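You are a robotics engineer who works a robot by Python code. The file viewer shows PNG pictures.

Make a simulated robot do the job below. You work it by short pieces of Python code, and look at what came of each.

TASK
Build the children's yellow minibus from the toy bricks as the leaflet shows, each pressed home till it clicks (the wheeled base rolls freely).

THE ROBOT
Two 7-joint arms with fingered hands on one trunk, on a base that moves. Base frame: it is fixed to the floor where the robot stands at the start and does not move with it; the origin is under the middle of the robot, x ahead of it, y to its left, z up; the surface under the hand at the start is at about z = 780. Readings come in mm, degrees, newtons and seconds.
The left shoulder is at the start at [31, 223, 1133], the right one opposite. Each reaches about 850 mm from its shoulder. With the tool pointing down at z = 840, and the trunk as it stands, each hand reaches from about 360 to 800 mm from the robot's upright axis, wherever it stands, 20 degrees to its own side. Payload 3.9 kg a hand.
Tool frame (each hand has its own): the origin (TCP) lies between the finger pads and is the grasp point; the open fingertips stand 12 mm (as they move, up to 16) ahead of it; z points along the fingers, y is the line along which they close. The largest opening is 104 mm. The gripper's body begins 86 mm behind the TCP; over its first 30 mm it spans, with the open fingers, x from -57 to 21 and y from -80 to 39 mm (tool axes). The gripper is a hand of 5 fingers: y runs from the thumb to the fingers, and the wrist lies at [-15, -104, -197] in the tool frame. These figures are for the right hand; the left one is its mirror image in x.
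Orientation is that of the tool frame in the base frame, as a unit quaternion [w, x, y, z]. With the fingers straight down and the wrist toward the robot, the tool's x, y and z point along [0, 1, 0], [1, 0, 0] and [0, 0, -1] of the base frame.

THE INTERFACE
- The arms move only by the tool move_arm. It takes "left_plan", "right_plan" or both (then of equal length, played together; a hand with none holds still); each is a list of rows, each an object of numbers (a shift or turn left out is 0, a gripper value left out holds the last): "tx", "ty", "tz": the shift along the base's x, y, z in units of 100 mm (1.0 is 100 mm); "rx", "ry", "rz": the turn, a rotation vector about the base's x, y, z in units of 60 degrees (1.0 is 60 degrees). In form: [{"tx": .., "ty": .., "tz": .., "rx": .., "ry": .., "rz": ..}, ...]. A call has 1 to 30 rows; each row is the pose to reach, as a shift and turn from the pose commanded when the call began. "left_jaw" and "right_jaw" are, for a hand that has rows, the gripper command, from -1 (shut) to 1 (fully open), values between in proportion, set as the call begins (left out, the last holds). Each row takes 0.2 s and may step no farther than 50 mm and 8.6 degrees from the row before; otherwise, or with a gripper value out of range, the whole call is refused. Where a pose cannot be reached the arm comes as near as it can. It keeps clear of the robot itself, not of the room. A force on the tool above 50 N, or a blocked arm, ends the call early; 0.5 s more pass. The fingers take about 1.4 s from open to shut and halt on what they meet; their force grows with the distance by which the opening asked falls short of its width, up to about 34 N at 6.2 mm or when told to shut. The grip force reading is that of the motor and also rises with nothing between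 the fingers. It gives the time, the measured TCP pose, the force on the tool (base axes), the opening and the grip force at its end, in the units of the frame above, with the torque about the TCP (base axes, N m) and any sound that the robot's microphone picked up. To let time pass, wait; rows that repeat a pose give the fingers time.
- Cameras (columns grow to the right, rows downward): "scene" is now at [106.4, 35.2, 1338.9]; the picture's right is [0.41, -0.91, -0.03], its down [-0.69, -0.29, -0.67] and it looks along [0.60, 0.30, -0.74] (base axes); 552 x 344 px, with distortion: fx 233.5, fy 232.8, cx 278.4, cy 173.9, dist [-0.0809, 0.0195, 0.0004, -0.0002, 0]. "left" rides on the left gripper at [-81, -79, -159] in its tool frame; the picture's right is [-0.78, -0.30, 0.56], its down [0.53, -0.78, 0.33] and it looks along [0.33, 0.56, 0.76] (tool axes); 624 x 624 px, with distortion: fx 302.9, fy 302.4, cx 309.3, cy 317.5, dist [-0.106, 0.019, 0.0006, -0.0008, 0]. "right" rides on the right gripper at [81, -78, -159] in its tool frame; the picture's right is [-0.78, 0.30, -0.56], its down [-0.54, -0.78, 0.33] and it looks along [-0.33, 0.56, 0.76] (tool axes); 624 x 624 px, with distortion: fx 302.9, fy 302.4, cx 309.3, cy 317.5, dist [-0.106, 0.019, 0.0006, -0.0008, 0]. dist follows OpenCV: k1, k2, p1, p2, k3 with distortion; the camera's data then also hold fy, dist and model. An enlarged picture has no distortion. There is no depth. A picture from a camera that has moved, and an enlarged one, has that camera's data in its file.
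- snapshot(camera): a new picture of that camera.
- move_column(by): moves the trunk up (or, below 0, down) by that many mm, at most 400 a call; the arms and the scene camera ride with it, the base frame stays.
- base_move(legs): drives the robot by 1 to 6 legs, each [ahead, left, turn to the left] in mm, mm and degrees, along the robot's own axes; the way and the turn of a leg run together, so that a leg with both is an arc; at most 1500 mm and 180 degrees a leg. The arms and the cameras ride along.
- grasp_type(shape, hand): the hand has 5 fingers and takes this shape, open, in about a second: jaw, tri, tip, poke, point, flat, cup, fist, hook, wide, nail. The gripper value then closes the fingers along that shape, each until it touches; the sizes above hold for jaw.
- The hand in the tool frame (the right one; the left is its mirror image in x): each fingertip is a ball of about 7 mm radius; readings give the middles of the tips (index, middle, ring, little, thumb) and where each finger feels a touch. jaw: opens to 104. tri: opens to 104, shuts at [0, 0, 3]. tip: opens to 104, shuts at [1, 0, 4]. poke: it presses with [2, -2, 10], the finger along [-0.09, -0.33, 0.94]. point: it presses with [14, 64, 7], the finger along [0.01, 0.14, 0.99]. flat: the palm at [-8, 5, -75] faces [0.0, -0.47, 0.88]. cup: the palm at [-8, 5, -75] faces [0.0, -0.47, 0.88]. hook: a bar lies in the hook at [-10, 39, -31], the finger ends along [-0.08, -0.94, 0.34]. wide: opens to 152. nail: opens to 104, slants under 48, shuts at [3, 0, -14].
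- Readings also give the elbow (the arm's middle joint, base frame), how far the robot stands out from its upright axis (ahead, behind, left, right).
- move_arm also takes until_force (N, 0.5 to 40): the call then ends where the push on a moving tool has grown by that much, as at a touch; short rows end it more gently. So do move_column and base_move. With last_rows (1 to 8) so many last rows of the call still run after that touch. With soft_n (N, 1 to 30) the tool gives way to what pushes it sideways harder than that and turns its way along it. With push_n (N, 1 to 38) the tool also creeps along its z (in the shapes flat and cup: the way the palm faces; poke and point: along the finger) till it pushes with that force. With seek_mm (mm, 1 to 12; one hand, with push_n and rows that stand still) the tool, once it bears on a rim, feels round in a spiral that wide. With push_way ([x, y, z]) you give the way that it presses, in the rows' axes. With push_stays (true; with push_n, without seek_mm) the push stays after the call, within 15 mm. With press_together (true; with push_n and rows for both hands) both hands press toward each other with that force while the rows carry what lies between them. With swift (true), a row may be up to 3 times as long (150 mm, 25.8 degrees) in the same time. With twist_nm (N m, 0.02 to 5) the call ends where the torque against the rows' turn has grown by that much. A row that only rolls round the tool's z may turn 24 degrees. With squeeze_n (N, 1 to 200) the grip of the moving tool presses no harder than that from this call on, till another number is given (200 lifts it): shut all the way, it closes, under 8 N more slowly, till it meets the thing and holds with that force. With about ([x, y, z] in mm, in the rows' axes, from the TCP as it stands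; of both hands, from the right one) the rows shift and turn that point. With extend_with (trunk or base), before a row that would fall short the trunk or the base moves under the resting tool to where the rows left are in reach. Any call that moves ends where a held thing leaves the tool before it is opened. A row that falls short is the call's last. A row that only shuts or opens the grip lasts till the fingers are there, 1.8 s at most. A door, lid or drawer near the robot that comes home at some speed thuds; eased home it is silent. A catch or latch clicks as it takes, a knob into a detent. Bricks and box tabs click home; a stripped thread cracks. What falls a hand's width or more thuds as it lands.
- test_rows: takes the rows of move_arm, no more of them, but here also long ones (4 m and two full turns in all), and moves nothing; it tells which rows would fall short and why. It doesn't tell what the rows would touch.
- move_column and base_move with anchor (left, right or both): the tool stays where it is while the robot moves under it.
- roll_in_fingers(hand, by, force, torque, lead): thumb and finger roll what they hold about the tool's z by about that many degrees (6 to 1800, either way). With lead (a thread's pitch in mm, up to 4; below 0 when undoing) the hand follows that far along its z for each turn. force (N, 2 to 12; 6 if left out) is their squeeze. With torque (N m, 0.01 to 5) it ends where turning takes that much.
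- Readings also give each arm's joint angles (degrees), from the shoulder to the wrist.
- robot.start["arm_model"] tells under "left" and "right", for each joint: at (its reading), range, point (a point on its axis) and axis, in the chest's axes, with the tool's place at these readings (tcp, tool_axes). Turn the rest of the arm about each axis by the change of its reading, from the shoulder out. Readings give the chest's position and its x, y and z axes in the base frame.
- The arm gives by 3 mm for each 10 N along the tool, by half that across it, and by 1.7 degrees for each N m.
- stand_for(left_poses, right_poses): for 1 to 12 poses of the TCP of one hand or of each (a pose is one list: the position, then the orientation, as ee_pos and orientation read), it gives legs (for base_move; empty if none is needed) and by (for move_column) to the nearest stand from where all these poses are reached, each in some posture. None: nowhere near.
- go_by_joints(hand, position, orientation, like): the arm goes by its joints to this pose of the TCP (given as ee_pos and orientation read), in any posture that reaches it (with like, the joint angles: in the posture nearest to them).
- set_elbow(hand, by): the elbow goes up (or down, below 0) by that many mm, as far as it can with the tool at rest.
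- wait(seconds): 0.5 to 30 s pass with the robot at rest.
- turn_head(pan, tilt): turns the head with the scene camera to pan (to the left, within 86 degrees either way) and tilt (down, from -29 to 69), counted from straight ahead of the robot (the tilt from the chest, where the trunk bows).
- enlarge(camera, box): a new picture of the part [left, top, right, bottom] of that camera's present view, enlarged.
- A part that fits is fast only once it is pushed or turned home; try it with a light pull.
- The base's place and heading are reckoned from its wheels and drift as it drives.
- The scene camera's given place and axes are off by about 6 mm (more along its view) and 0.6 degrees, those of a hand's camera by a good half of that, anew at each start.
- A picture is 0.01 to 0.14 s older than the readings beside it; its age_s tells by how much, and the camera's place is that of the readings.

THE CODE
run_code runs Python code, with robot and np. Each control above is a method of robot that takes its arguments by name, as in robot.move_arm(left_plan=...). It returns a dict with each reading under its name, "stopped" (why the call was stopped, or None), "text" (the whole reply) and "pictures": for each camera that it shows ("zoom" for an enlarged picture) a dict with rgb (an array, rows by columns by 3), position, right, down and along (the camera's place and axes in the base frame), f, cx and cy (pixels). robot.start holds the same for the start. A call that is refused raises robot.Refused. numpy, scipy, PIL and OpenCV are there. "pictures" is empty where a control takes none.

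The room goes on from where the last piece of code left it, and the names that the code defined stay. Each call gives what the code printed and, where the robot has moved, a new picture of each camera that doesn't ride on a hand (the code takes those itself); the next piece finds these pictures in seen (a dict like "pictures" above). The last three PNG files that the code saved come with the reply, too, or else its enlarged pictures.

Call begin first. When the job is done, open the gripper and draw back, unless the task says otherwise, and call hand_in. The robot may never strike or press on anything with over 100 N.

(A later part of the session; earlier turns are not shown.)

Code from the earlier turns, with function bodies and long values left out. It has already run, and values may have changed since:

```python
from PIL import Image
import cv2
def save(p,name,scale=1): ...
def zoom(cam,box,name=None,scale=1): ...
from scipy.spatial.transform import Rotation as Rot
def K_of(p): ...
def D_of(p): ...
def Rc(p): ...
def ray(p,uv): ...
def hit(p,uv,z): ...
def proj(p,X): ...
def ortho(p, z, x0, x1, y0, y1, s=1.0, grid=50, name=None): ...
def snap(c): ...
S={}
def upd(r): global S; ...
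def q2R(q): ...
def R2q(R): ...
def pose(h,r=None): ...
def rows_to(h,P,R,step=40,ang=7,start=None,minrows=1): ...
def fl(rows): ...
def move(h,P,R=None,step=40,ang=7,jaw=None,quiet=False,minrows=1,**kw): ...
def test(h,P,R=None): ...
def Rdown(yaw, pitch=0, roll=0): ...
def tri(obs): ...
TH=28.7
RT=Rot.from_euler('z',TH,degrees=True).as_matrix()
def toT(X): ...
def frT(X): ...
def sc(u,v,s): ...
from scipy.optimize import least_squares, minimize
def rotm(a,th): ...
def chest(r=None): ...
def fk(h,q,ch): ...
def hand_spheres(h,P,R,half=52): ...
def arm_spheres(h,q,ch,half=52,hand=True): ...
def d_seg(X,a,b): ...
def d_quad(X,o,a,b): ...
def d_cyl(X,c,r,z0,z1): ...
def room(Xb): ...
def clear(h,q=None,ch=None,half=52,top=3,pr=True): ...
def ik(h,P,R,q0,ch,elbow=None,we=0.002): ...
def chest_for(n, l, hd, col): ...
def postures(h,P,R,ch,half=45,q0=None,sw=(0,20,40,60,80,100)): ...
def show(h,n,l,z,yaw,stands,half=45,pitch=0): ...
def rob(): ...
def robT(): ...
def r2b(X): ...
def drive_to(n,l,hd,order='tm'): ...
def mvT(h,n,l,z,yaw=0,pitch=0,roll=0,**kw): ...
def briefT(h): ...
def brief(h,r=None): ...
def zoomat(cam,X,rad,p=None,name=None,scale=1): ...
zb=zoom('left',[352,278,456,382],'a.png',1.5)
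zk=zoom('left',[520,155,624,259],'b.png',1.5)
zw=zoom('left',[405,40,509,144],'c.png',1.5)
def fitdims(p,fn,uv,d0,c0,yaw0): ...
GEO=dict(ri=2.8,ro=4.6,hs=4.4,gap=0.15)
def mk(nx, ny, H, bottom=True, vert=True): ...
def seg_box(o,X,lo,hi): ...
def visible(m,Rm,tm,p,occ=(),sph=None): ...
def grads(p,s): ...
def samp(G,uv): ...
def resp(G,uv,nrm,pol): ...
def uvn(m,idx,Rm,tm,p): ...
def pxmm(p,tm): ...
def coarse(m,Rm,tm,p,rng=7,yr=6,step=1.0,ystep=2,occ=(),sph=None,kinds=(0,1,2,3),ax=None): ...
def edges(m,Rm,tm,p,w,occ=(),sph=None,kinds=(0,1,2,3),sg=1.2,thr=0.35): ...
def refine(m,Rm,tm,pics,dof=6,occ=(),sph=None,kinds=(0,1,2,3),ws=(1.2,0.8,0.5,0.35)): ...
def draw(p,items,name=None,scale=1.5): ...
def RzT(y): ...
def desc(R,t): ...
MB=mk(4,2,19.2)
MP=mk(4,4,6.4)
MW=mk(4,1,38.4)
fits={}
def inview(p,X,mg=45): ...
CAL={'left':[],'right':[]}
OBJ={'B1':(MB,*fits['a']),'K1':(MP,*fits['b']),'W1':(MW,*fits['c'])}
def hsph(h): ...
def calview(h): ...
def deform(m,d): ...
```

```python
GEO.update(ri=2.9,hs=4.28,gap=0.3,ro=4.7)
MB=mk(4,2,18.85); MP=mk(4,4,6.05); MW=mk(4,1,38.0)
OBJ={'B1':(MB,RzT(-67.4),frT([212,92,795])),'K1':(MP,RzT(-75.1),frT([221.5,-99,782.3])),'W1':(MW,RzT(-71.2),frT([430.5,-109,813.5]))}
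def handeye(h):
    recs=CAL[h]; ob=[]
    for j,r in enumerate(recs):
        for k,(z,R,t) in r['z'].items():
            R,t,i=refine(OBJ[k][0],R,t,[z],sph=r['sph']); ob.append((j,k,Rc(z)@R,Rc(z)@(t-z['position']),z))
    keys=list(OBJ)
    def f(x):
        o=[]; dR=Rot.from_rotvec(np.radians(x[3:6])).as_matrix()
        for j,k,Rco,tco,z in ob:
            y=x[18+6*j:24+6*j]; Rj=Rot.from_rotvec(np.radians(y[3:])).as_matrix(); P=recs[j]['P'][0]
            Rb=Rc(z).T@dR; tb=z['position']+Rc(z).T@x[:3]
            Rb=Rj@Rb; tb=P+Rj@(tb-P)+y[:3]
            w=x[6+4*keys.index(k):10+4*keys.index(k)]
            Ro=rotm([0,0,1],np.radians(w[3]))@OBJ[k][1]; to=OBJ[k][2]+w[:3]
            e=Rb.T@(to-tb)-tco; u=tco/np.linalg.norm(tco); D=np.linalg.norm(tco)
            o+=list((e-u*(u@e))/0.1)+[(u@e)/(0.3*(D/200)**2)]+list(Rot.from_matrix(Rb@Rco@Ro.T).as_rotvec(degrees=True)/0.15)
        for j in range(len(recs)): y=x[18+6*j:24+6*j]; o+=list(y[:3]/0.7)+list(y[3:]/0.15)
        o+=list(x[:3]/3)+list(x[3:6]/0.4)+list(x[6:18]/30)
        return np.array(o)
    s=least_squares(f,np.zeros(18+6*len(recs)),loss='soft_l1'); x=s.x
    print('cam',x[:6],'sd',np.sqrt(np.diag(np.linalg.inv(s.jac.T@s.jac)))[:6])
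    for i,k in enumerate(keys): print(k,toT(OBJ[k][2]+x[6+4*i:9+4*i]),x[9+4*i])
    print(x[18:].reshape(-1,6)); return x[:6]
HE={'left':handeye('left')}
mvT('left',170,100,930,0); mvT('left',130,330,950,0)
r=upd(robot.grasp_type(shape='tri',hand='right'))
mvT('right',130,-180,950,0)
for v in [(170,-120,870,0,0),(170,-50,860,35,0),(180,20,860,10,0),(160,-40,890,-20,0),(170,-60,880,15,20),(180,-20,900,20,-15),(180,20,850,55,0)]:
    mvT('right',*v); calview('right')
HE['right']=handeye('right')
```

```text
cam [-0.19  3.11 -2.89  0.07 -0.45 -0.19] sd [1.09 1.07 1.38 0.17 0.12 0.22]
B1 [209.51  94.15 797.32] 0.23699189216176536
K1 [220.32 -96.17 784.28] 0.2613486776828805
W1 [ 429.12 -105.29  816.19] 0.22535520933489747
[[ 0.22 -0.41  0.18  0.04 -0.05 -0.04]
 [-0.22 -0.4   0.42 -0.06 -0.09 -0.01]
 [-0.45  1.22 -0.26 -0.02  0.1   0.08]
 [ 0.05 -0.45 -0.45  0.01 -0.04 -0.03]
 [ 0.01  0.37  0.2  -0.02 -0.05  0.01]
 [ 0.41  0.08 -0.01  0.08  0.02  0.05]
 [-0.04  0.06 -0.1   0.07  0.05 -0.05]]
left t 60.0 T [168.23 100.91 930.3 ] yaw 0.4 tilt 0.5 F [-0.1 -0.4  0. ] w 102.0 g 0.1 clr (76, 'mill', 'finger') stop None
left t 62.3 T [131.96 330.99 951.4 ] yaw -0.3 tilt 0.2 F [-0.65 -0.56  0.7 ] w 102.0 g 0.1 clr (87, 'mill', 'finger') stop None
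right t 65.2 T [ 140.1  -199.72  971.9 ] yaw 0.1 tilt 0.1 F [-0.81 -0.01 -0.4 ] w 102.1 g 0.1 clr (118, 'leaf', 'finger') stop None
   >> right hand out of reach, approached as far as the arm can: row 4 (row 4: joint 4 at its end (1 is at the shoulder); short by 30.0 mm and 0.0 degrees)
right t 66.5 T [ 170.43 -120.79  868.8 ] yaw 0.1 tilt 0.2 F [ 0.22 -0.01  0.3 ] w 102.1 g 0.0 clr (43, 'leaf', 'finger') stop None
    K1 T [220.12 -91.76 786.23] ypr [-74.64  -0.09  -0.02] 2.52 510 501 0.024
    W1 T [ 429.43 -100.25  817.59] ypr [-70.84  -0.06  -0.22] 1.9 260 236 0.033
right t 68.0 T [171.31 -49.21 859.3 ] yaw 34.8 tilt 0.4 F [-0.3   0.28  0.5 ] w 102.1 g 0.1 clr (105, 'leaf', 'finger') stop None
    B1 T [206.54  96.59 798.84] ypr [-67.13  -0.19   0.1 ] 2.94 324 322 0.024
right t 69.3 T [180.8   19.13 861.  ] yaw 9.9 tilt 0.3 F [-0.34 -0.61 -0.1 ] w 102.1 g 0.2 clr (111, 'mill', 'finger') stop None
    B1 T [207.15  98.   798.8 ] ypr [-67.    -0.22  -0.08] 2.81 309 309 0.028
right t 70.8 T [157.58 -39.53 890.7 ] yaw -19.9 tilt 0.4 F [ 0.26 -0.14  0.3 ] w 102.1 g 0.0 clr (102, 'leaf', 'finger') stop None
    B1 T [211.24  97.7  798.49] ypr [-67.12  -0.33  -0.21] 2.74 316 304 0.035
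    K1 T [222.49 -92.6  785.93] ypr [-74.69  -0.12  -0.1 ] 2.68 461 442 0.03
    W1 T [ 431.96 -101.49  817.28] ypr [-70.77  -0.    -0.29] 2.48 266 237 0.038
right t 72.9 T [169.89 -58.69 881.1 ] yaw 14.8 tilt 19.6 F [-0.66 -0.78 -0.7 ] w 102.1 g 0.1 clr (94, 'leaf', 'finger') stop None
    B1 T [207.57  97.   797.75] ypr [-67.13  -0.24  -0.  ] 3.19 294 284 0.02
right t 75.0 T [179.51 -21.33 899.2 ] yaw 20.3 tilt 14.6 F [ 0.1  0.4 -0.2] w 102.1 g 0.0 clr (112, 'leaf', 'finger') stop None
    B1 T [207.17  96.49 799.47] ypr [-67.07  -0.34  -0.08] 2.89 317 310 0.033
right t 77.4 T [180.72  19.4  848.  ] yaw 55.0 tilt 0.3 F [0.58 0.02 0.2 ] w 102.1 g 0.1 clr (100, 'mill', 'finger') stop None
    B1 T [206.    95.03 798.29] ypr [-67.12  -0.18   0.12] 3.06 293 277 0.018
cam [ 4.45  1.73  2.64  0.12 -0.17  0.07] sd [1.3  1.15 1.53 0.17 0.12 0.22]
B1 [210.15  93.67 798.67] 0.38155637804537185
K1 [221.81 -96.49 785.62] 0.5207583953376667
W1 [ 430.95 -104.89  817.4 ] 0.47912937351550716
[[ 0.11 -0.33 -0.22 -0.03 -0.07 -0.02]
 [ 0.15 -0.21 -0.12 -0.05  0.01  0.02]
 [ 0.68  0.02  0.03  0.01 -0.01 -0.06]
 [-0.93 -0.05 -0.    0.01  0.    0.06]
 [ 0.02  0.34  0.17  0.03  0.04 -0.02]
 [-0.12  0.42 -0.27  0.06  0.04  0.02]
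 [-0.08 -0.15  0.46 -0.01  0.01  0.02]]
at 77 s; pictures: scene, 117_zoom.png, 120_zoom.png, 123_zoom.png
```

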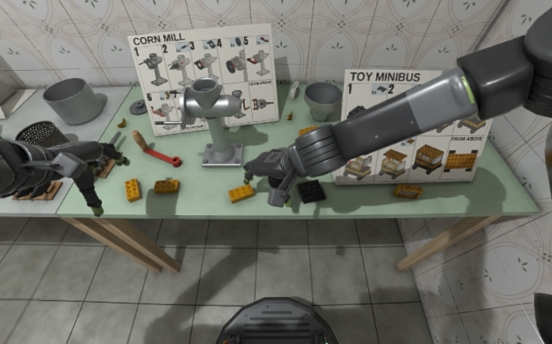

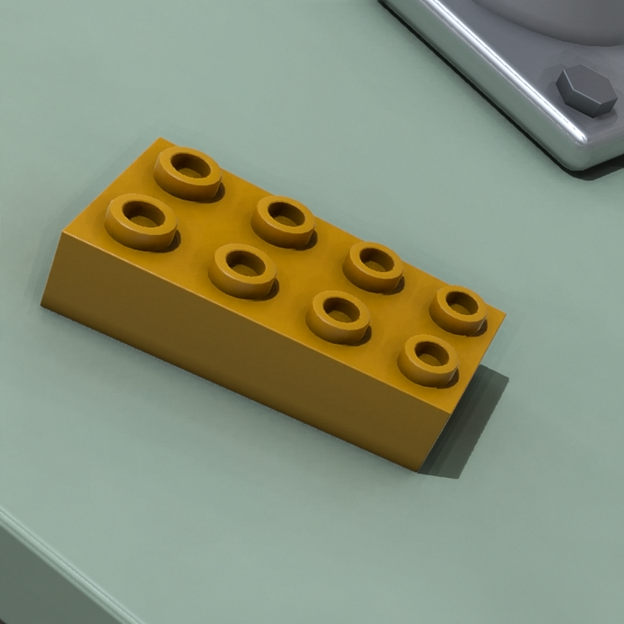

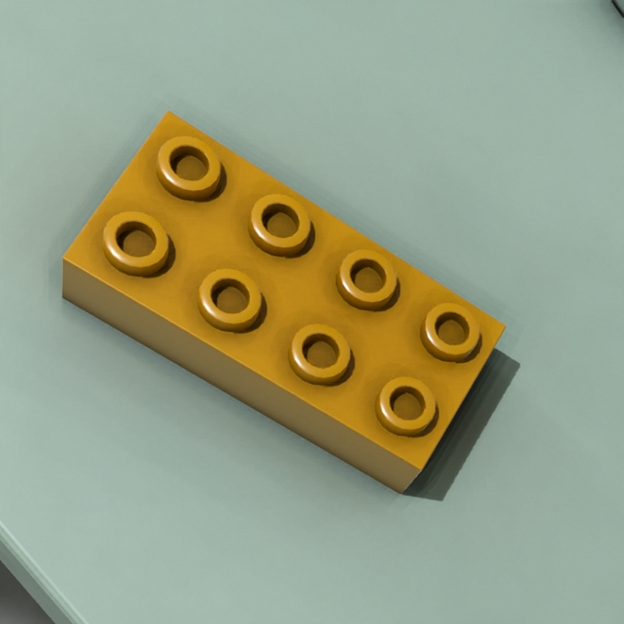

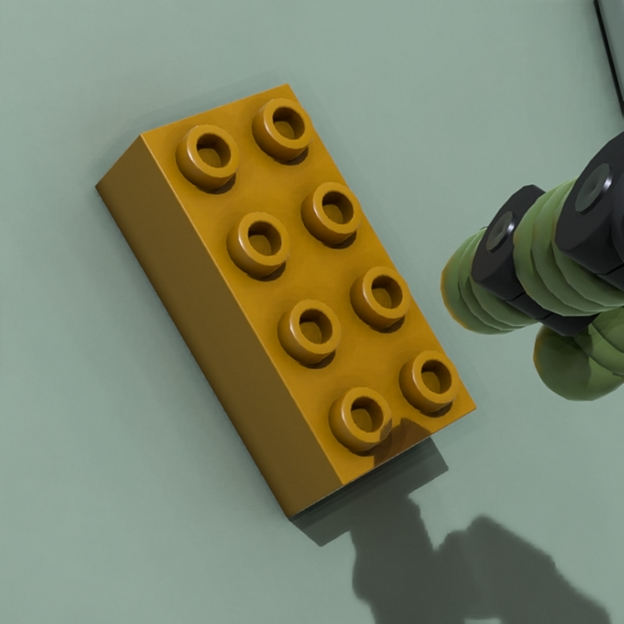

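```python
def fixcam(p,cam):
    if cam in HE and not p.get('fixed'):
        x=HE[cam]; M=Rc(p).T; p['position']=np.array(p['position'],float)+M@x[:3]
        M=M@Rot.from_rotvec(np.radians(x[3:6])).as_matrix(); p['right'],p['down'],p['along']=M.T; p['fixed']=True
    return p
def snap(c): return fixcam(robot.snapshot(camera=c)['pictures'][c],c)
def zoom(cam,box,name=None,scale=1):
    p=fixcam(robot.enlarge(camera=cam,box=box)['pictures']['zoom'],cam)
    if name: save(p,name,scale)
    return p
ZR=dict(tx=0.,ty=0.,tz=0.,rx=0.,ry=0.,rz=0.)
def jaw(h,w,rows=1,quiet=False,**kw):
    r=upd(robot.move_arm(**{h+'_plan':[ZR]*rows,h+'_jaw':float(np.clip(w/52-1,-1,1))},**kw))
    if not quiet: brief(h)
    return r
def shape(h,s):
    r=upd(robot.grasp_type(shape=s,hand=h)); 
    if r['stopped']: print(r['stopped'])
    return r
mvT('right',180,-100,930,20); mvT('right',170,-300,960,0)
for s in ['tri','tip','nail']:
    shape('left',s)
    for w in [90,76,64,46,32,16]:
        r=jaw('left',w,quiet=True); ft=r['left_fingertips']; print(s,w,r['left_grip_width'],ft[0],ft[1],ft[4],r['left_gripper_force'])
        if w==64: zoom('left',[220,260,400,440],s+'.png')
```

```text
right t 78.8 T [179.26 -99.05 933.2 ] yaw 19.8 tilt 0.5 F [-0.64 -0.33  0.3 ] w 102.1 g 0.1 clr (71, 'leaf', 'finger') stop None
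right t 81.3 T [ 171.45 -301.13  955.6 ] yaw 0.1 tilt 0.1 F [ 0.42 -0.69  0.2 ] w 102.1 g 0.0 clr (83, 'leaf', 'finger') stop None
tri 90 89.2 [-9.2, 52.9, 3.9] [9.4, 52.3, 3.9] [0.0, -51.7, 2.5] 0.0
tri 76 75.8 [-8.7, 44.8, 4.1] [9.0, 45.1, 4.2] [-0.2, -45.0, 2.9] 0.0
tri 64 62.6 [-9.3, 39.1, 4.0] [9.2, 38.5, 3.2] [-0.7, -38.9, 3.4] 0.1
tri 46 45.5 [-8.6, 30.4, 4.1] [9.6, 29.9, 3.0] [0.2, -30.0, 3.3] 0.0
tri 32 30.9 [-8.7, 23.1, 4.5] [8.7, 23.3, 2.9] [1.4, -24.3, 3.4] 0.0
tri 16 15.0 [-8.3, 14.0, 3.9] [9.1, 14.5, 4.1] [-0.6, -12.7, 2.1] 0.1
tip 90 91.8 [0.0, 49.5, 4.8] [8.8, -3.8, -47.4] [-0.1, -51.4, 4.4] 0.1
tip 76 77.8 [-0.1, 45.4, 4.0] [8.8, -3.8, -47.4] [-0.7, -44.6, 2.8] 0.0
tip 64 64.8 [-0.5, 38.6, 4.3] [8.8, -3.8, -47.4] [0.4, -38.7, 3.1] 0.1
tip 46 44.4 [0.2, 29.3, 3.5] [8.8, -3.8, -47.4] [1.1, -29.7, 3.1] 0.0
tip 32 29.1 [0.3, 22.2, 4.2] [8.8, -3.8, -47.4] [-0.6, -24.3, 3.8] 0.2
tip 16 15.5 [-0.1, 13.6, 4.2] [8.8, -3.8, -47.4] [0.2, -16.8, 3.5] 0.0
nail 90 91.5 [-0.3, 52.8, 4.3] [8.8, -3.8, -47.4] [-0.1, -53.5, 3.1] 0.1
nail 76 78.1 [0.3, 45.1, 4.2] [8.8, -3.8, -47.4] [-0.5, -45.9, 2.0] 0.0
nail 64 63.8 [0.2, 39.1, -2.3] [8.8, -3.8, -47.4] [-1.7, -39.8, -2.1] 0.1
nail 46 44.0 [-0.3, 30.3, -14.5] [8.8, -3.8, -47.4] [-1.1, -30.5, -14.7] 0.0
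nail 32 31.7 [-1.8, 22.6, -14.0] [8.8, -3.8, -47.4] [-1.9, -24.6, -14.8] 0.0
nail 16 14.0 [-3.5, 11.3, -15.7] [8.7, -4.0, -48.6] [-3.5, -13.1, -16.7] 0.0
at 106 s; pictures: scene, tri.png, tip.png, nail.png
```

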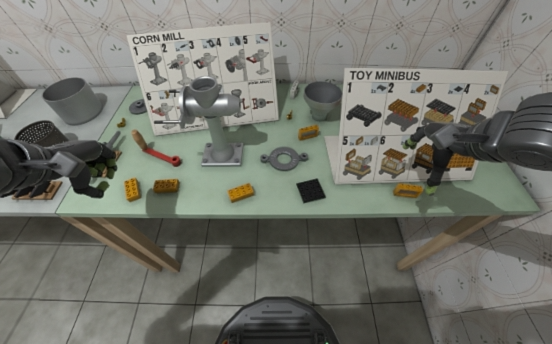

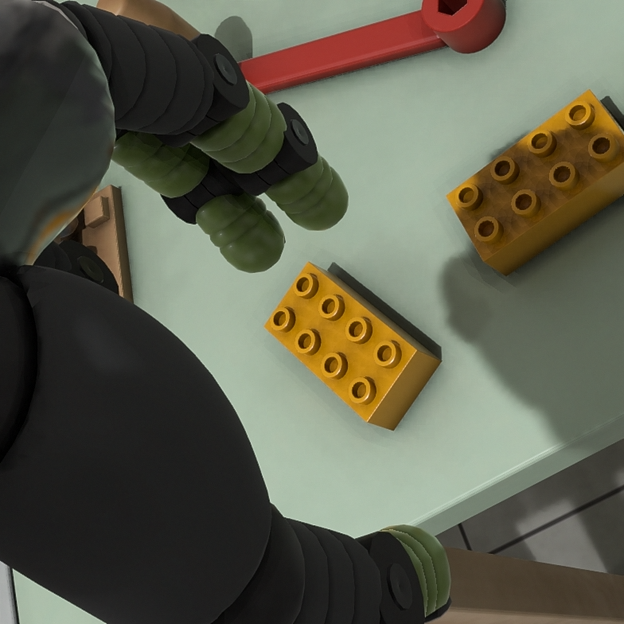

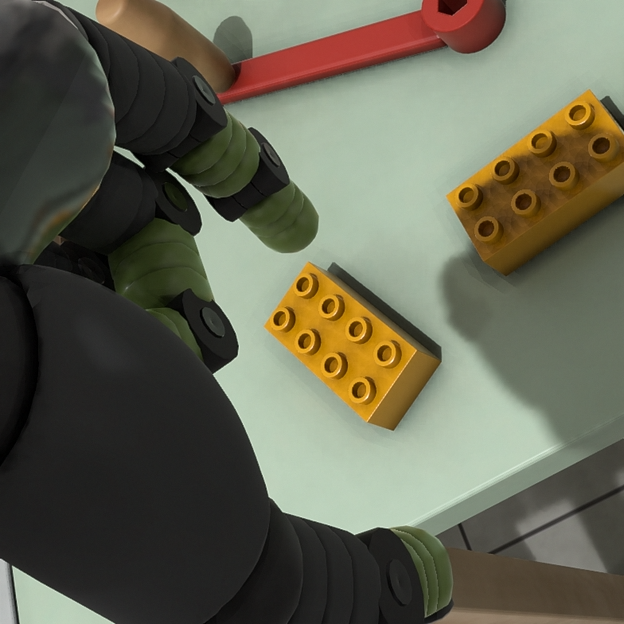

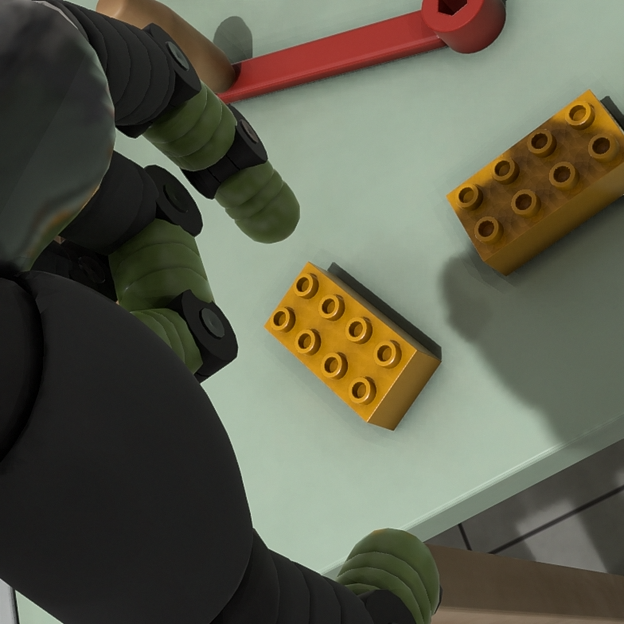

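```python
def locate(h,m,R,t,rng=8,yr=6,dof=6,name=None,rad=52,occ=(),kinds=(0,1,2,3),pr=True,step=1.0):
    p=snap(h); sph=hsph(h); z=zoomat(h,t-R@[0,0,m['H']/2-2],rad,p)
    if rng>0: R,t,s=coarse(m,R,t,z,rng=rng,yr=yr,sph=sph,occ=occ,kinds=kinds,step=step)
    else: s=0
    R,t,i=refine(m,R,t,[z],dof=dof,sph=sph,occ=occ,kinds=kinds)
    if pr: print('  loc',desc(R,t),'s %.2f'%s,'n',i['n'],'inl',i['inl'],'med',i['med'])
    if name: draw(z,[(m,R,t,occ,sph)],name,1.2)
    return R,t,i,z
def yawT(R): return np.degrees(np.arctan2(R[1,0],R[0,0]))-TH
def rel(h,d=(0,0,0),rv=(0,0,0),step=10,n=None,quiet=False,hold=0,**kw):
    # d, rv in table axes (mm, deg)
    d=frT(d); rv=frT(rv); n=n or int(max(1,np.ceil(np.linalg.norm(d)/step),np.ceil(np.linalg.norm(rv)/6)))
    rows=[dict(tx=d[0]*k/n/100,ty=d[1]*k/n/100,tz=d[2]*k/n/100,rx=rv[0]*k/n/60,ry=rv[1]*k/n/60,rz=rv[2]*k/n/60) for k in range(1,n+1)]
    rows+=[rows[-1]]*hold
    if 'jaw' in kw: kw[h+'_jaw']=float(kw.pop('jaw'))
    r=upd(robot.move_arm(**{h+'_plan':fl(rows)},**kw))
    if not quiet or r['stopped']: brief(h)
    return r
shape('left','tri'); jaw('left',86)
mvT('left',170,120,900,-35)
mvT('left',210,94,850,-67)
R,t,i,z=locate('left',MB,RzT(-67),frT([210,94,798]),name='a.png')
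```

```text
left t 107.6 T [131.88 328.76 951.5 ] yaw -0.3 tilt 0.1 F [0.2  0.57 0.2 ] w 85.7 g 0.0 clr (91, 'mill', 'finger') stop None
   >> left_mean force: [-0.23, 0.04, 0.1] | right_mean force: [0.07, -0.36, 0.23]
left t 109.9 T [170.8 120.6 897.7] yaw -34.7 tilt 0.4 F [-0.02 -0.45  0.8 ] w 85.6 g 0.0 clr (69, 'mill', 'finger') stop None
left t 112.0 T [208.26  94.27 848.6 ] yaw -67.3 tilt 0.5 F [-0.26  0.14 -0.3 ] w 85.6 g 0.1 clr (55, 'mill', 'hand') stop None
  loc T [213.46  99.1  805.72] ypr [-61.08   2.36  12.32] s 0.43 n 16 inl 12 med 0.031
at 112 s; pictures: scene, a.png
```

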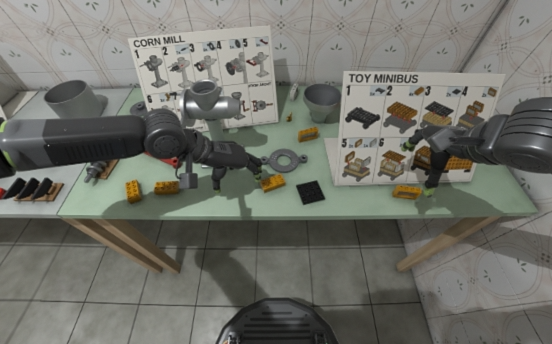

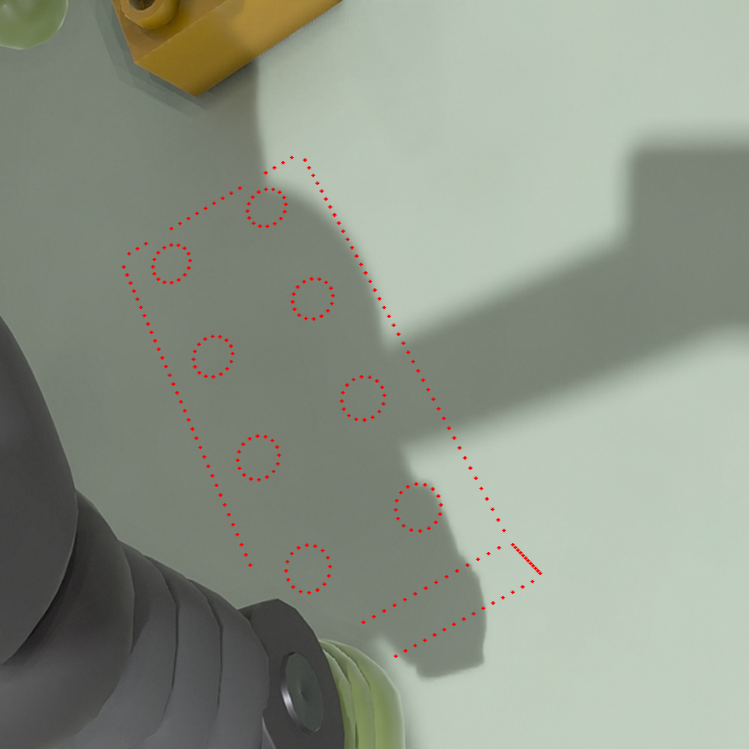

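```python
print(S['text'])
p=snap('left'); save(p,'a.png',1.5)
zs=zoom('scene',[180,125,340,225],'b.png',2)
ps=snap('scene'); ortho(ps,795,100,500,-150,350,2,50,'c.png');
```

```text
time_s: 112.0
left_ee_pos: [137.4, 182.7, 848.6]
left_orientation: [0.004, 0.901, 0.434, 0.001]
left_force: [-0.3, 0.0, -0.3]
left_ft_torque: [-0.02, 0.01, -0.01]
left_grip_width: 85.6
left_gripper_force: 0.1
left_shape: tri
left_fingertips: [[-7.4, 49.9, 4.8], [9.2, 50.2, 3.9], [25.1, -7.7, -55.0], [36.2, -7.7, -61.4], [0.6, -51.1, 3.3]]
left_joint angles: [95.3, 47.3, -109.8, 110.7, 87.6, -34.8, -5.1]
left_elbow: [-178.0, 415.1, 1141.7]
right_ee_pos: [295.3, -181.8, 954.4]
right_orientation: [0.0, 0.509, 0.861, -0.001]
right_force: [0.0, 0.6, -0.4]
right_ft_torque: [0.0, 0.0, -0.02]
right_grip_width: 102.1
right_gripper_force: 0.0
right_shape: tri
right_fingertips: [[8.5, 57.6, 2.7], [-9.1, 59.3, 3.9], [-24.7, -8.1, -55.7], [-37.3, -8.2, -62.5], [-0.7, -59.9, 2.3]]
right_joint angles: [124.1, 80.0, -119.6, 134.8, -117.9, 66.2, -119.0]
right_elbow: [149.9, -539.8, 1170.3]
left joints allow a turn about the tool's z of: [170.0, -160.0]
trunk travel left (down, up): [-256.0, 135.0]
robot x, y, heading: [-198.0, -110.7, 28.9]
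stands out: [502.0, 390.0, 523.0, 614.0]
chest position: [-205.9, -116.8, 1142.2]
chest axes: [[0.8754, 0.4789, -0.0662], [-0.4799, 0.8773, 0.0007], [0.0584, 0.0312, 0.9978]]
head pan, tilt: [-0.1, 50.0]
at 112 s; pictures: a.png, b.png, c.png
```

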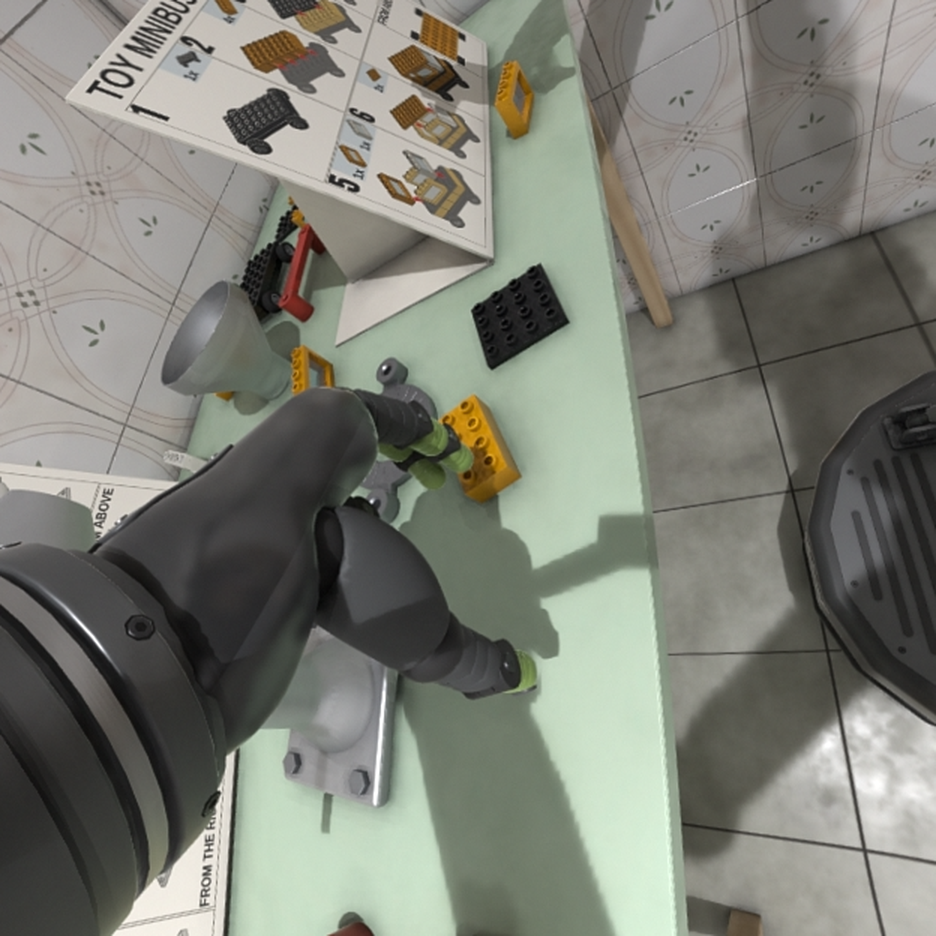

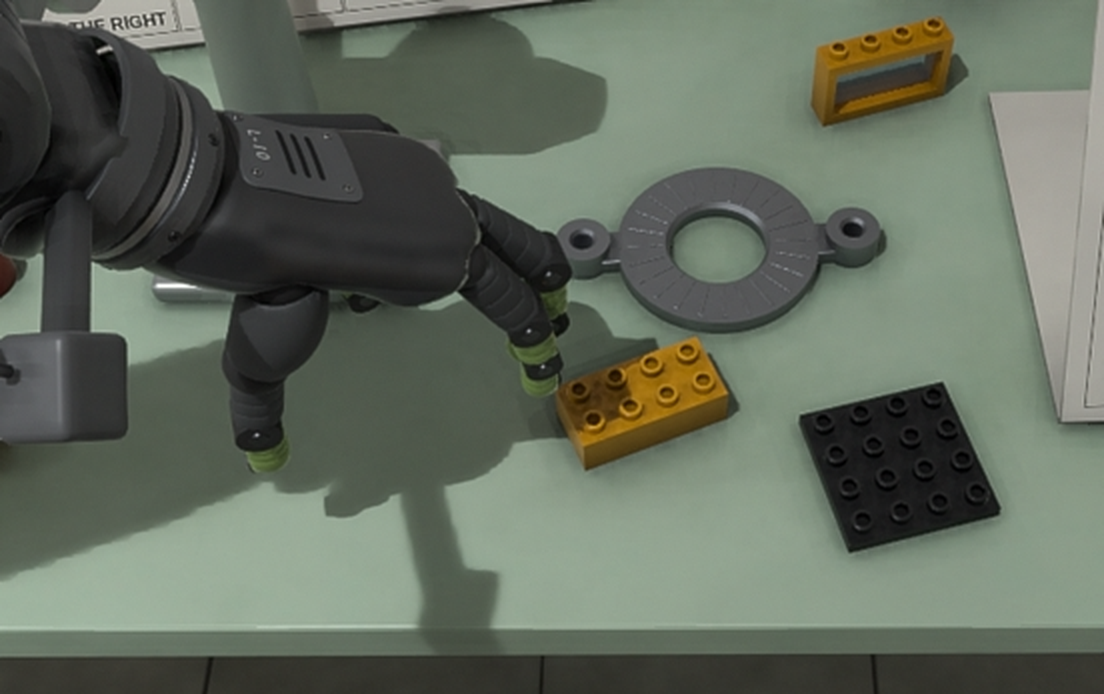

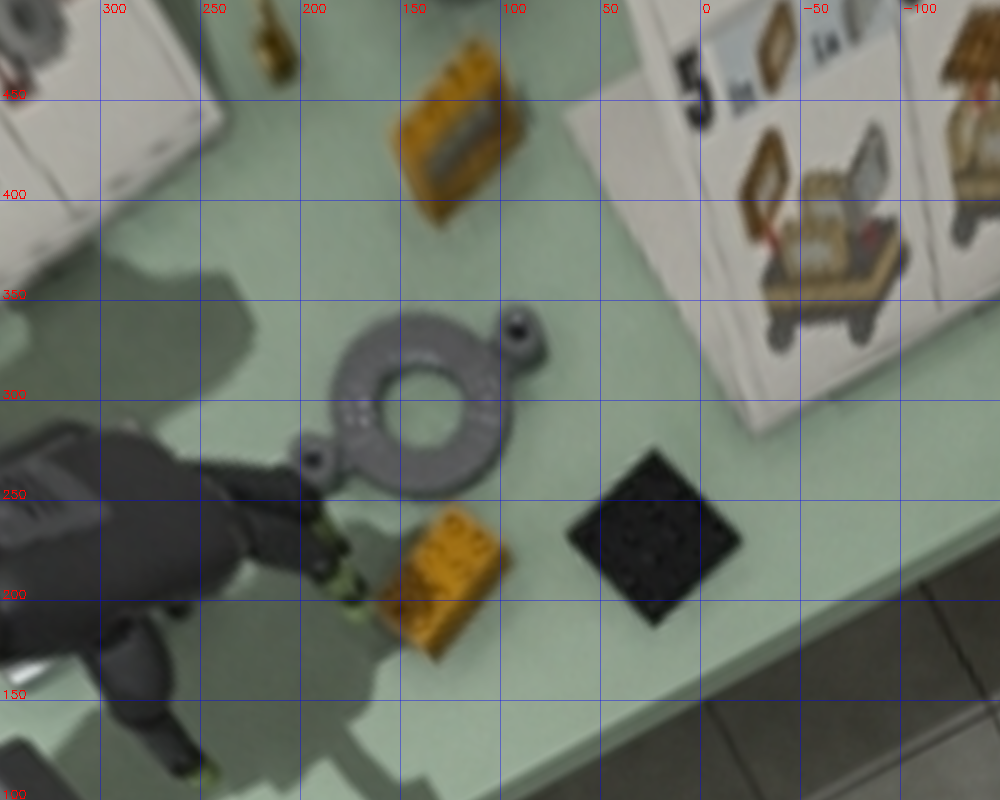

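```python
print(toT([208,128,798]))
R,t,i,z=locate('left',MB,RzT(-70),frT([246,10,798]),rng=10,yr=10,name='a.png')
B1=(R,t)
R,t,i,z=locate('left',MP,RzT(-75),frT([221,-96,785]),name='b.png')
```

```text
[243.92  12.39 798.  ]
  loc T [247.02   7.24 796.23] ypr [-66.63   0.15  -0.14] s 2.48 n 267 inl 254 med 0.027
  loc T [220.88 -96.78 783.13] ypr [-74.81   0.02   0.05] s 3.09 n 427 inl 422 med 0.028
at 112 s; pictures: a.png, b.png
```

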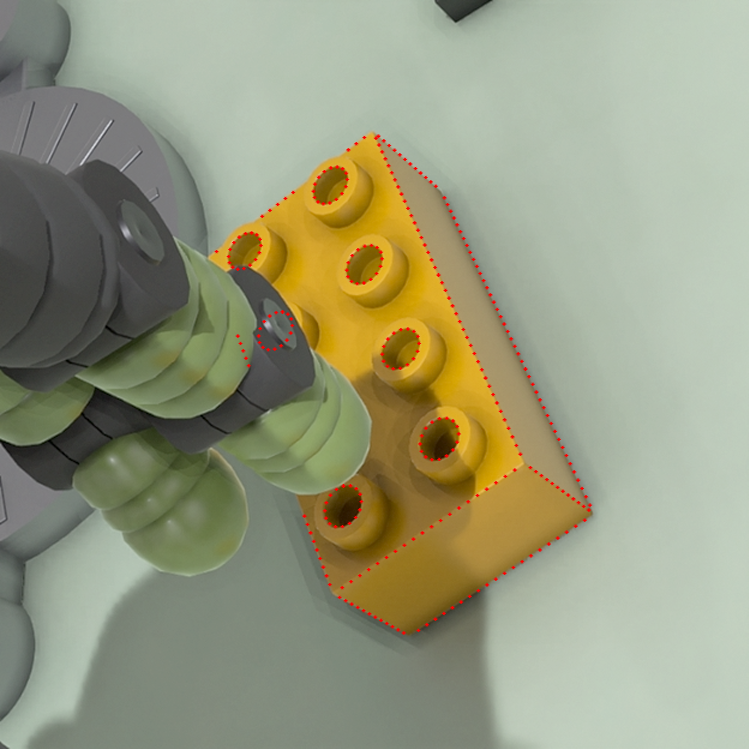

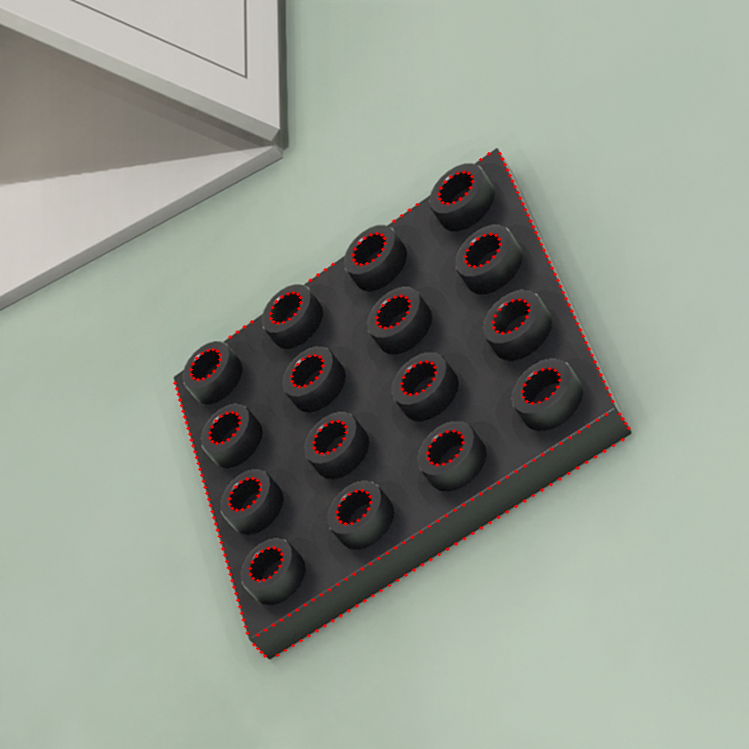

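```python
mvT('left',247,7,850,-66.7,step=25)
R,t,i,z=locate('left',MB,*B1,name='a.png')
if i['inl']>200:
    B1=(R,t); c=toT(t)
    mvT('left',c[0],c[1],812,yawT(R),step=15)
    R,t,i,z=locate('left',MB,*B1,rng=3,yr=2,name='b.png'); P,Rt=pose('left'); print('in tool',Rt.T@(t-P))
```

```text
left t 113.3 T [247.4    7.51 849.5 ] yaw -66.9 tilt 0.4 F [-0.27 -0.08 -0.5 ] w 85.6 g 0.1 clr (33, 'mill', 'wrist') stop None
  loc T [248.66   7.71 796.85] ypr [-66.68  -0.04  -0.06] s 2.67 n 336 inl 329 med 0.042
left t 114.8 T [248.61   6.4  813.8 ] yaw -66.3 tilt 0.3 F [ 0.26 -0.14  0.4 ] w 85.6 g 0.1 clr (33, 'mill', 'wrist') stop None
  loc T [247.5    7.31 798.57] ypr [-66.67   0.02  -0.05] s 2.75 n 305 inl 292 med 0.041
in tool [-0.7  -1.34 15.23]
at 115 s; pictures: scene, a.png, b.png
```

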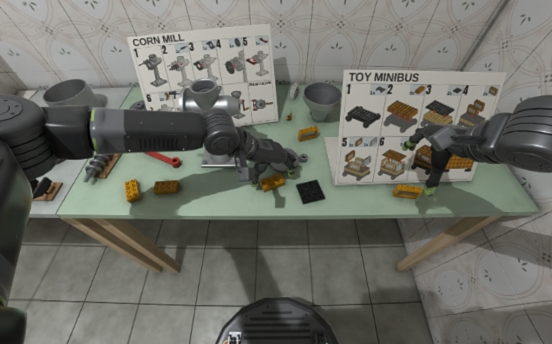

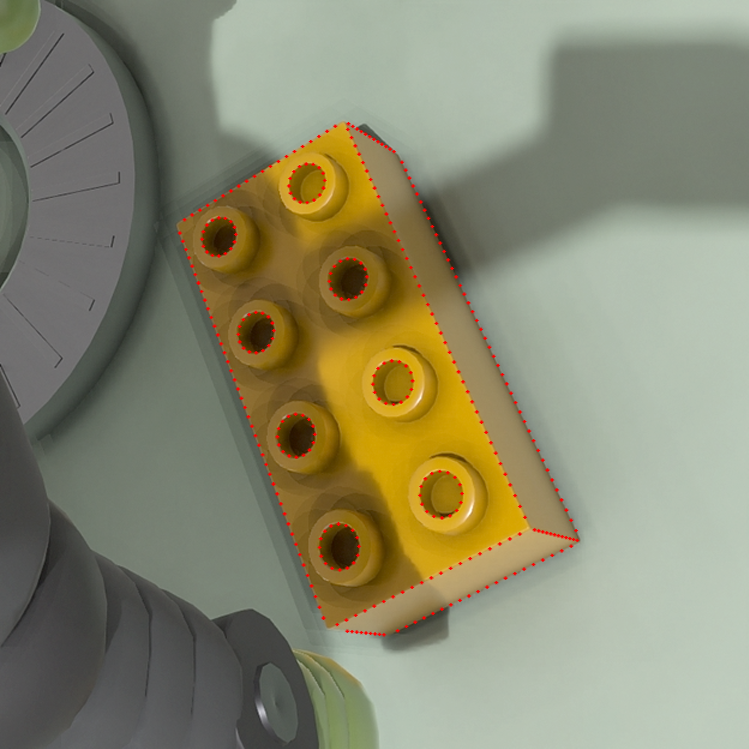

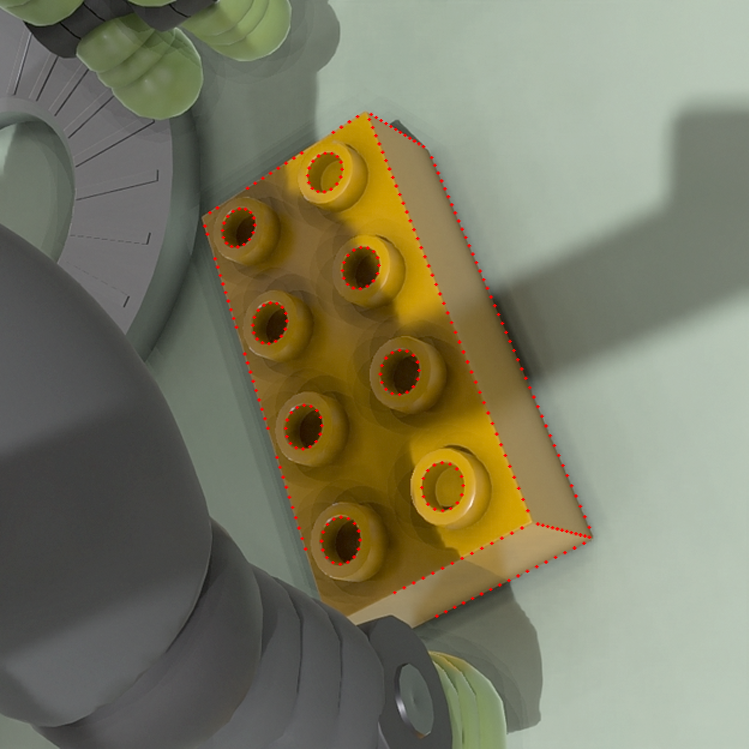

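```python
def intool(h,R,t):
    P,Rt=pose(h); return Rt.T@R,Rt.T@(t-P)
def fromtool(h,Ro,to):
    P,Rt=pose(h); return Rt@Ro,Rt@to+P
jaw('left',78,quiet=True)
rel('left',(-0.5,1,-14),step=7)
r=rel('left',(0,0,-14),step=2,until_force=3)
print(r['text'][-600:])
R,t,i,z=locate('left',MB,*B1,rng=3,yr=2,name='a.png'); print('in tool',intool('left',R,t)[1],S['left_fingertips'])
```

```text
left t 116.8 T [247.54   7.55 798.9 ] yaw -66.3 tilt 0.3 F [-0.26  0.14  0.8 ] w 78.4 g 0.0 clr (32, 'mill', 'wrist') stop None
left t 118.6 T [246.32   7.2  792.4 ] yaw -66.3 tilt 0.3 F [0.29 0.53 1.3 ] w 78.0 g 0.0 clr (33, 'mill', 'wrist') stop stopped in row 7 (left hand): the force on the tool changed by as much as was asked; the commanded pose now lies on the row's line, as far along as the tool got
   >> left_touch: [-, [10.8, 46.2, 12.1], -, -, -]
124.5, 80.1, -119.3, 134.9, -117.4, 66.5, -119.2]
right_elbow: [147.3, -541.3, 1166.1]
left joints allow a turn about the tool's z of: [0.0, 0.0]
trunk travel left (down, up): [-256.0, 136.0]
robot x, y, heading: [-198.0, -110.7, 28.9]
stands out: [540.0, 391.0, 439.0, 614.0]
chest position: [-205.2, -118.0, 1140.6]
chest axes: [[0.8752, 0.4788, -0.0687], [-0.4799, 0.8773, 0.0012], [0.0608, 0.0319, 0.9976]]
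head pan, tilt: [-0.1, 50.0]
stopped in row 7 (left hand): the force on the tool changed by as much as was asked; the commanded pose now lies on the row's line, as far along as the tool got
  loc T [247.44   7.7  797.48] ypr [-66.78  -0.02  -0.26] s 2.46 n 257 inl 229 med 0.044
in tool [ 1.25  0.   -5.08] [[-7.9, 45.9, 3.7], [9.5, 45.9, 3.4], [25.1, -7.7, -55.0], [36.1, -7.6, -61.8], [0.5, -46.9, 3.5]]
at 119 s; pictures: scene, a.png
```

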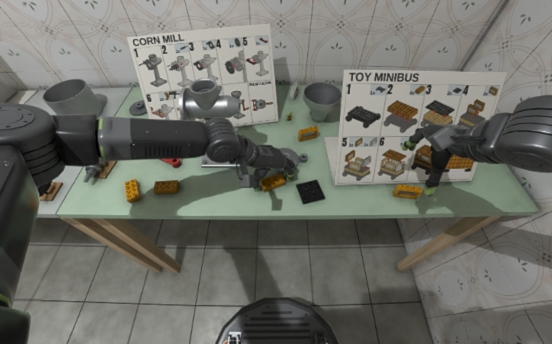

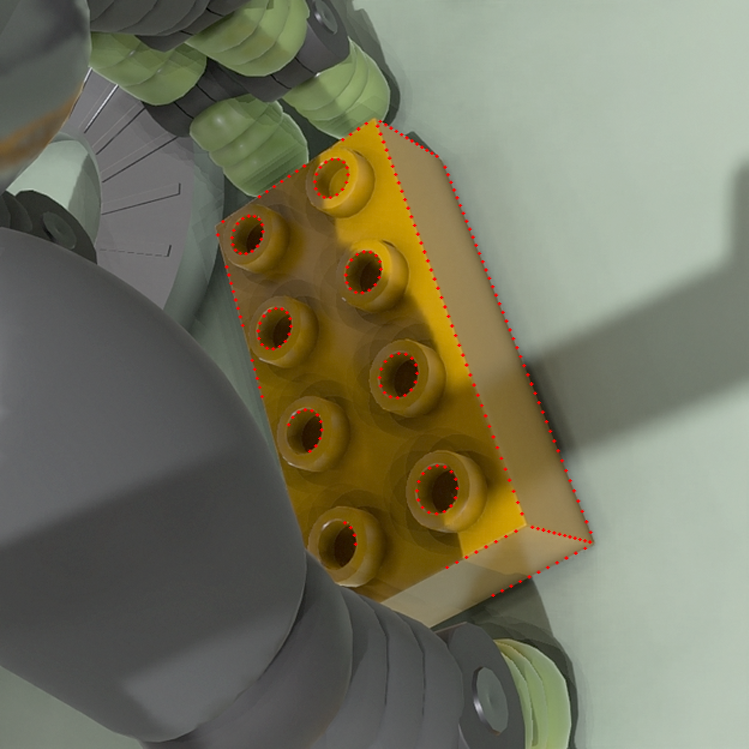

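```python
def ypr_tool(Ro):
    # object rotation in a tool frame turned z-up
    F=np.array([[0,1,0],[1,0,0],[0,0,-1.]]); return Rot.from_matrix(F@Ro).as_euler('ZYX',degrees=True)
def held(h,m,Ro,to,name=None,rng=3,yr=4,**kw):
    R,t,i,z=locate(h,m,*fromtool(h,Ro,to),rng=rng,yr=yr,name=name,pr=False,**kw)
    Ro,to=intool(h,R,t); print('  held: t',to,'ypr',ypr_tool(Ro),'n',i['n'],'inl',i['inl'],'med',i['med']); return Ro,to
rel('left',(0.8,0,3))
G=intool('left',R,t)
jaw('left',0,squeeze_n=30); print(S['left_fingertips'])
G=held('left',MB,*G,name='a.png')
rel('left',(0,0,15),step=8)
G=held('left',MB,*G,name='b.png')
```

```text
left t 119.3 T [247.99   7.54 795.3 ] yaw -66.3 tilt 0.3 F [0.02 0.45 0.6 ] w 78.4 g 0.0 clr (32, 'mill', 'wrist') stop None
left t 120.6 T [247.94   7.45 795.4 ] yaw -66.3 tilt 0.3 F [ 0.62 -0.11 -0.5 ] w 56.4 g 29.5 clr (32, 'mill', 'wrist') stop None
   >> left_mean force: [0.04, 0.19, -0.08] | left_touch: [[-9.8, 30.2, 3.6], [8.6, 30.1, 4.0], -, -, [0.4, -34.1, 2.8]] | right_mean force: [-0.02, -0.03, 0.11]
[[-8.6, 33.9, 3.4], [9.4, 34.1, 3.2], [25.2, -7.0, -57.0], [36.4, -8.5, -63.7], [0.7, -38.5, 3.2]]
  held: t [ 0.7  -2.48 -2.01] ypr [-1.22  0.27 -0.26] n 239 inl 226 med 0.046
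left t 121.6 T [249.1   7.5 810. ] yaw -66.3 tilt 0.3 F [ 0.54  0.16 -1.2 ] w 50.2 g 30.0 clr (31, 'mill', 'wrist') stop None
   >> left_touch: [[-8.0, 29.9, 4.4], [9.5, 29.8, 3.3], -, -, [-0.5, -34.2, 3.5]]
  held: t [-0.51 -1.13 -2.09] ypr [-0.9  -0.12  0.21] n 244 inl 229 med 0.029
at 122 s; pictures: scene, a.png, b.png
```

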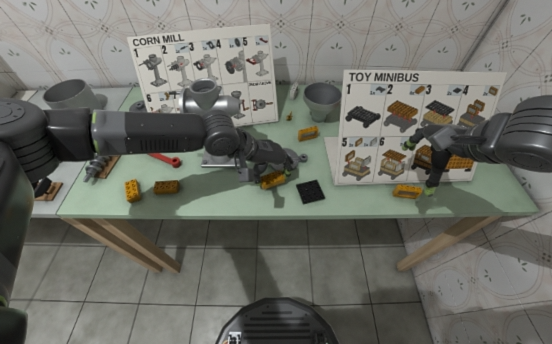

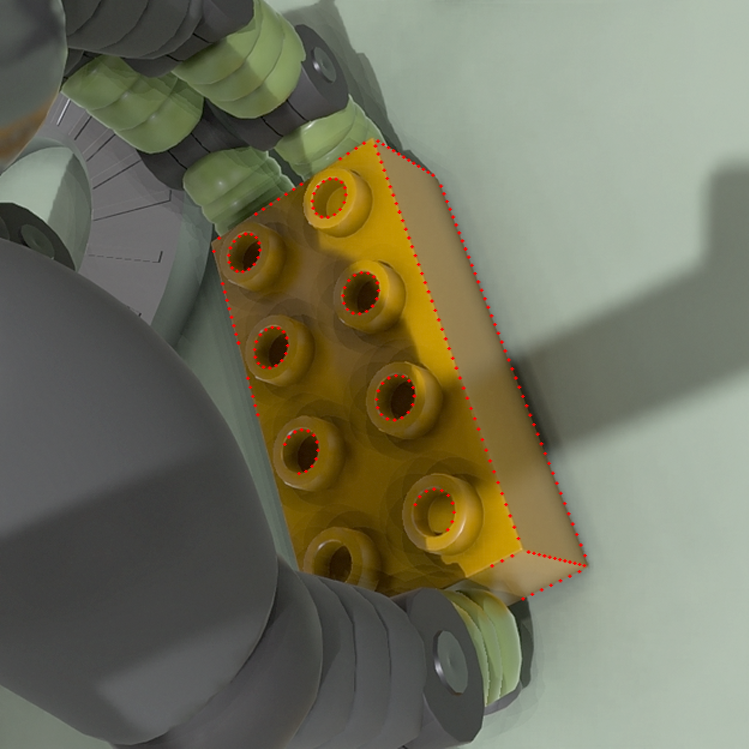

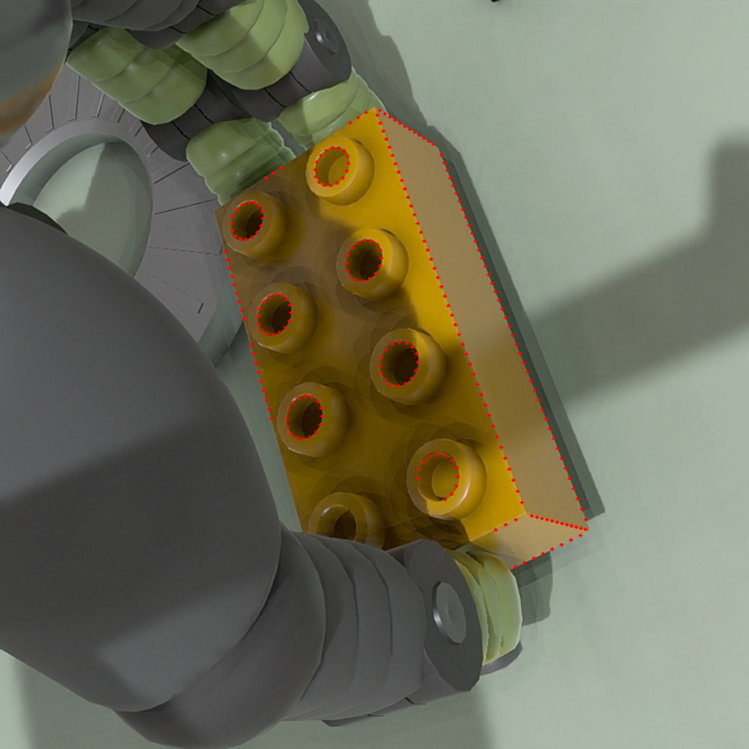

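```python
def camtool(h):
    p=snap(h); P,R=pose(h); return R.T@(p['position']-P),R.T@np.array(p['along'])*100
print(camtool('left'),S['left_fingertips'])
mvT('left',215,40,835,-45,step=20); print(camtool('left'),S['left_fingertips']); G=held('left',MB,*G)
mvT('left',205,195,835,0,step=30); print(camtool('left'),S['left_fingertips']); G=held('left',MB,*G)
upd(robot.wait(seconds=2)); print(camtool('left'),S['left_fingertips']); G=held('left',MB,*G,name='a.png')
save(snap('left'),'b.png')
```

```text
(array([ -80.77,  -81.95, -159.06]), array([33.92, 56.01, 75.58])) [[-8.6, 33.9, 3.4], [9.4, 34.1, 3.2], [24.6, -6.5, -64.2], [35.6, -6.7, -68.8], [0.7, -38.5, 3.2]]
left t 123.6 T [215.33  39.1  832.8 ] yaw -45.1 tilt 0.3 F [ 0.57 -0.42  0.7 ] w 50.2 g 29.7 clr (72, 'mill', 'hand') stop None
   >> left_touch: [[-8.7, 29.0, 4.0], [9.3, 29.9, 3.8], -, -, [0.4, -33.7, 2.8]]
(array([ -81.16,  -81.88, -161.06]), array([34.02, 55.8 , 75.69])) [[-8.6, 33.9, 3.4], [9.4, 34.1, 3.2], [25.0, -4.2, -65.0], [37.0, -5.0, -70.8], [0.7, -38.5, 3.2]]
  held: t [-0.71 -1.53 -4.08] ypr [-0.95  0.14  0.43] n 253 inl 248 med 0.026
left t 126.3 T [204.79 195.81 835.8 ] yaw -0.1 tilt 0.3 F [ 0.43 -0.46 -0.1 ] w 50.2 g 30.3 clr (44, 'mill', 'hand') stop None
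   >> left_touch: [[-8.7, 30.0, 3.9], [9.5, 30.3, 3.8], -, -, [0.2, -34.0, 2.8]]
(array([ -79.81,  -81.92, -159.05]), array([33.93, 55.84, 75.7 ])) [[-8.6, 33.9, 3.4], [9.4, 34.1, 3.2], [25.0, -4.2, -65.0], [37.0, -5.0, -70.8], [0.7, -38.5, 3.2]]
  held: t [ 0.55 -1.38 -1.82] ypr [-0.83  0.13  0.41] n 243 inl 240 med 0.028
(array([ -79.81,  -81.92, -159.05]), array([33.93, 55.85, 75.69])) [[-8.6, 33.9, 3.4], [9.4, 34.1, 3.2], [25.0, -4.2, -65.0], [37.0, -5.0, -70.8], [0.7, -38.5, 3.2]]
  held: t [ 0.52 -1.37 -1.87] ypr [-0.83  0.13  0.41] n 242 inl 236 med 0.024
at 128 s; pictures: scene, a.png, b.png
```

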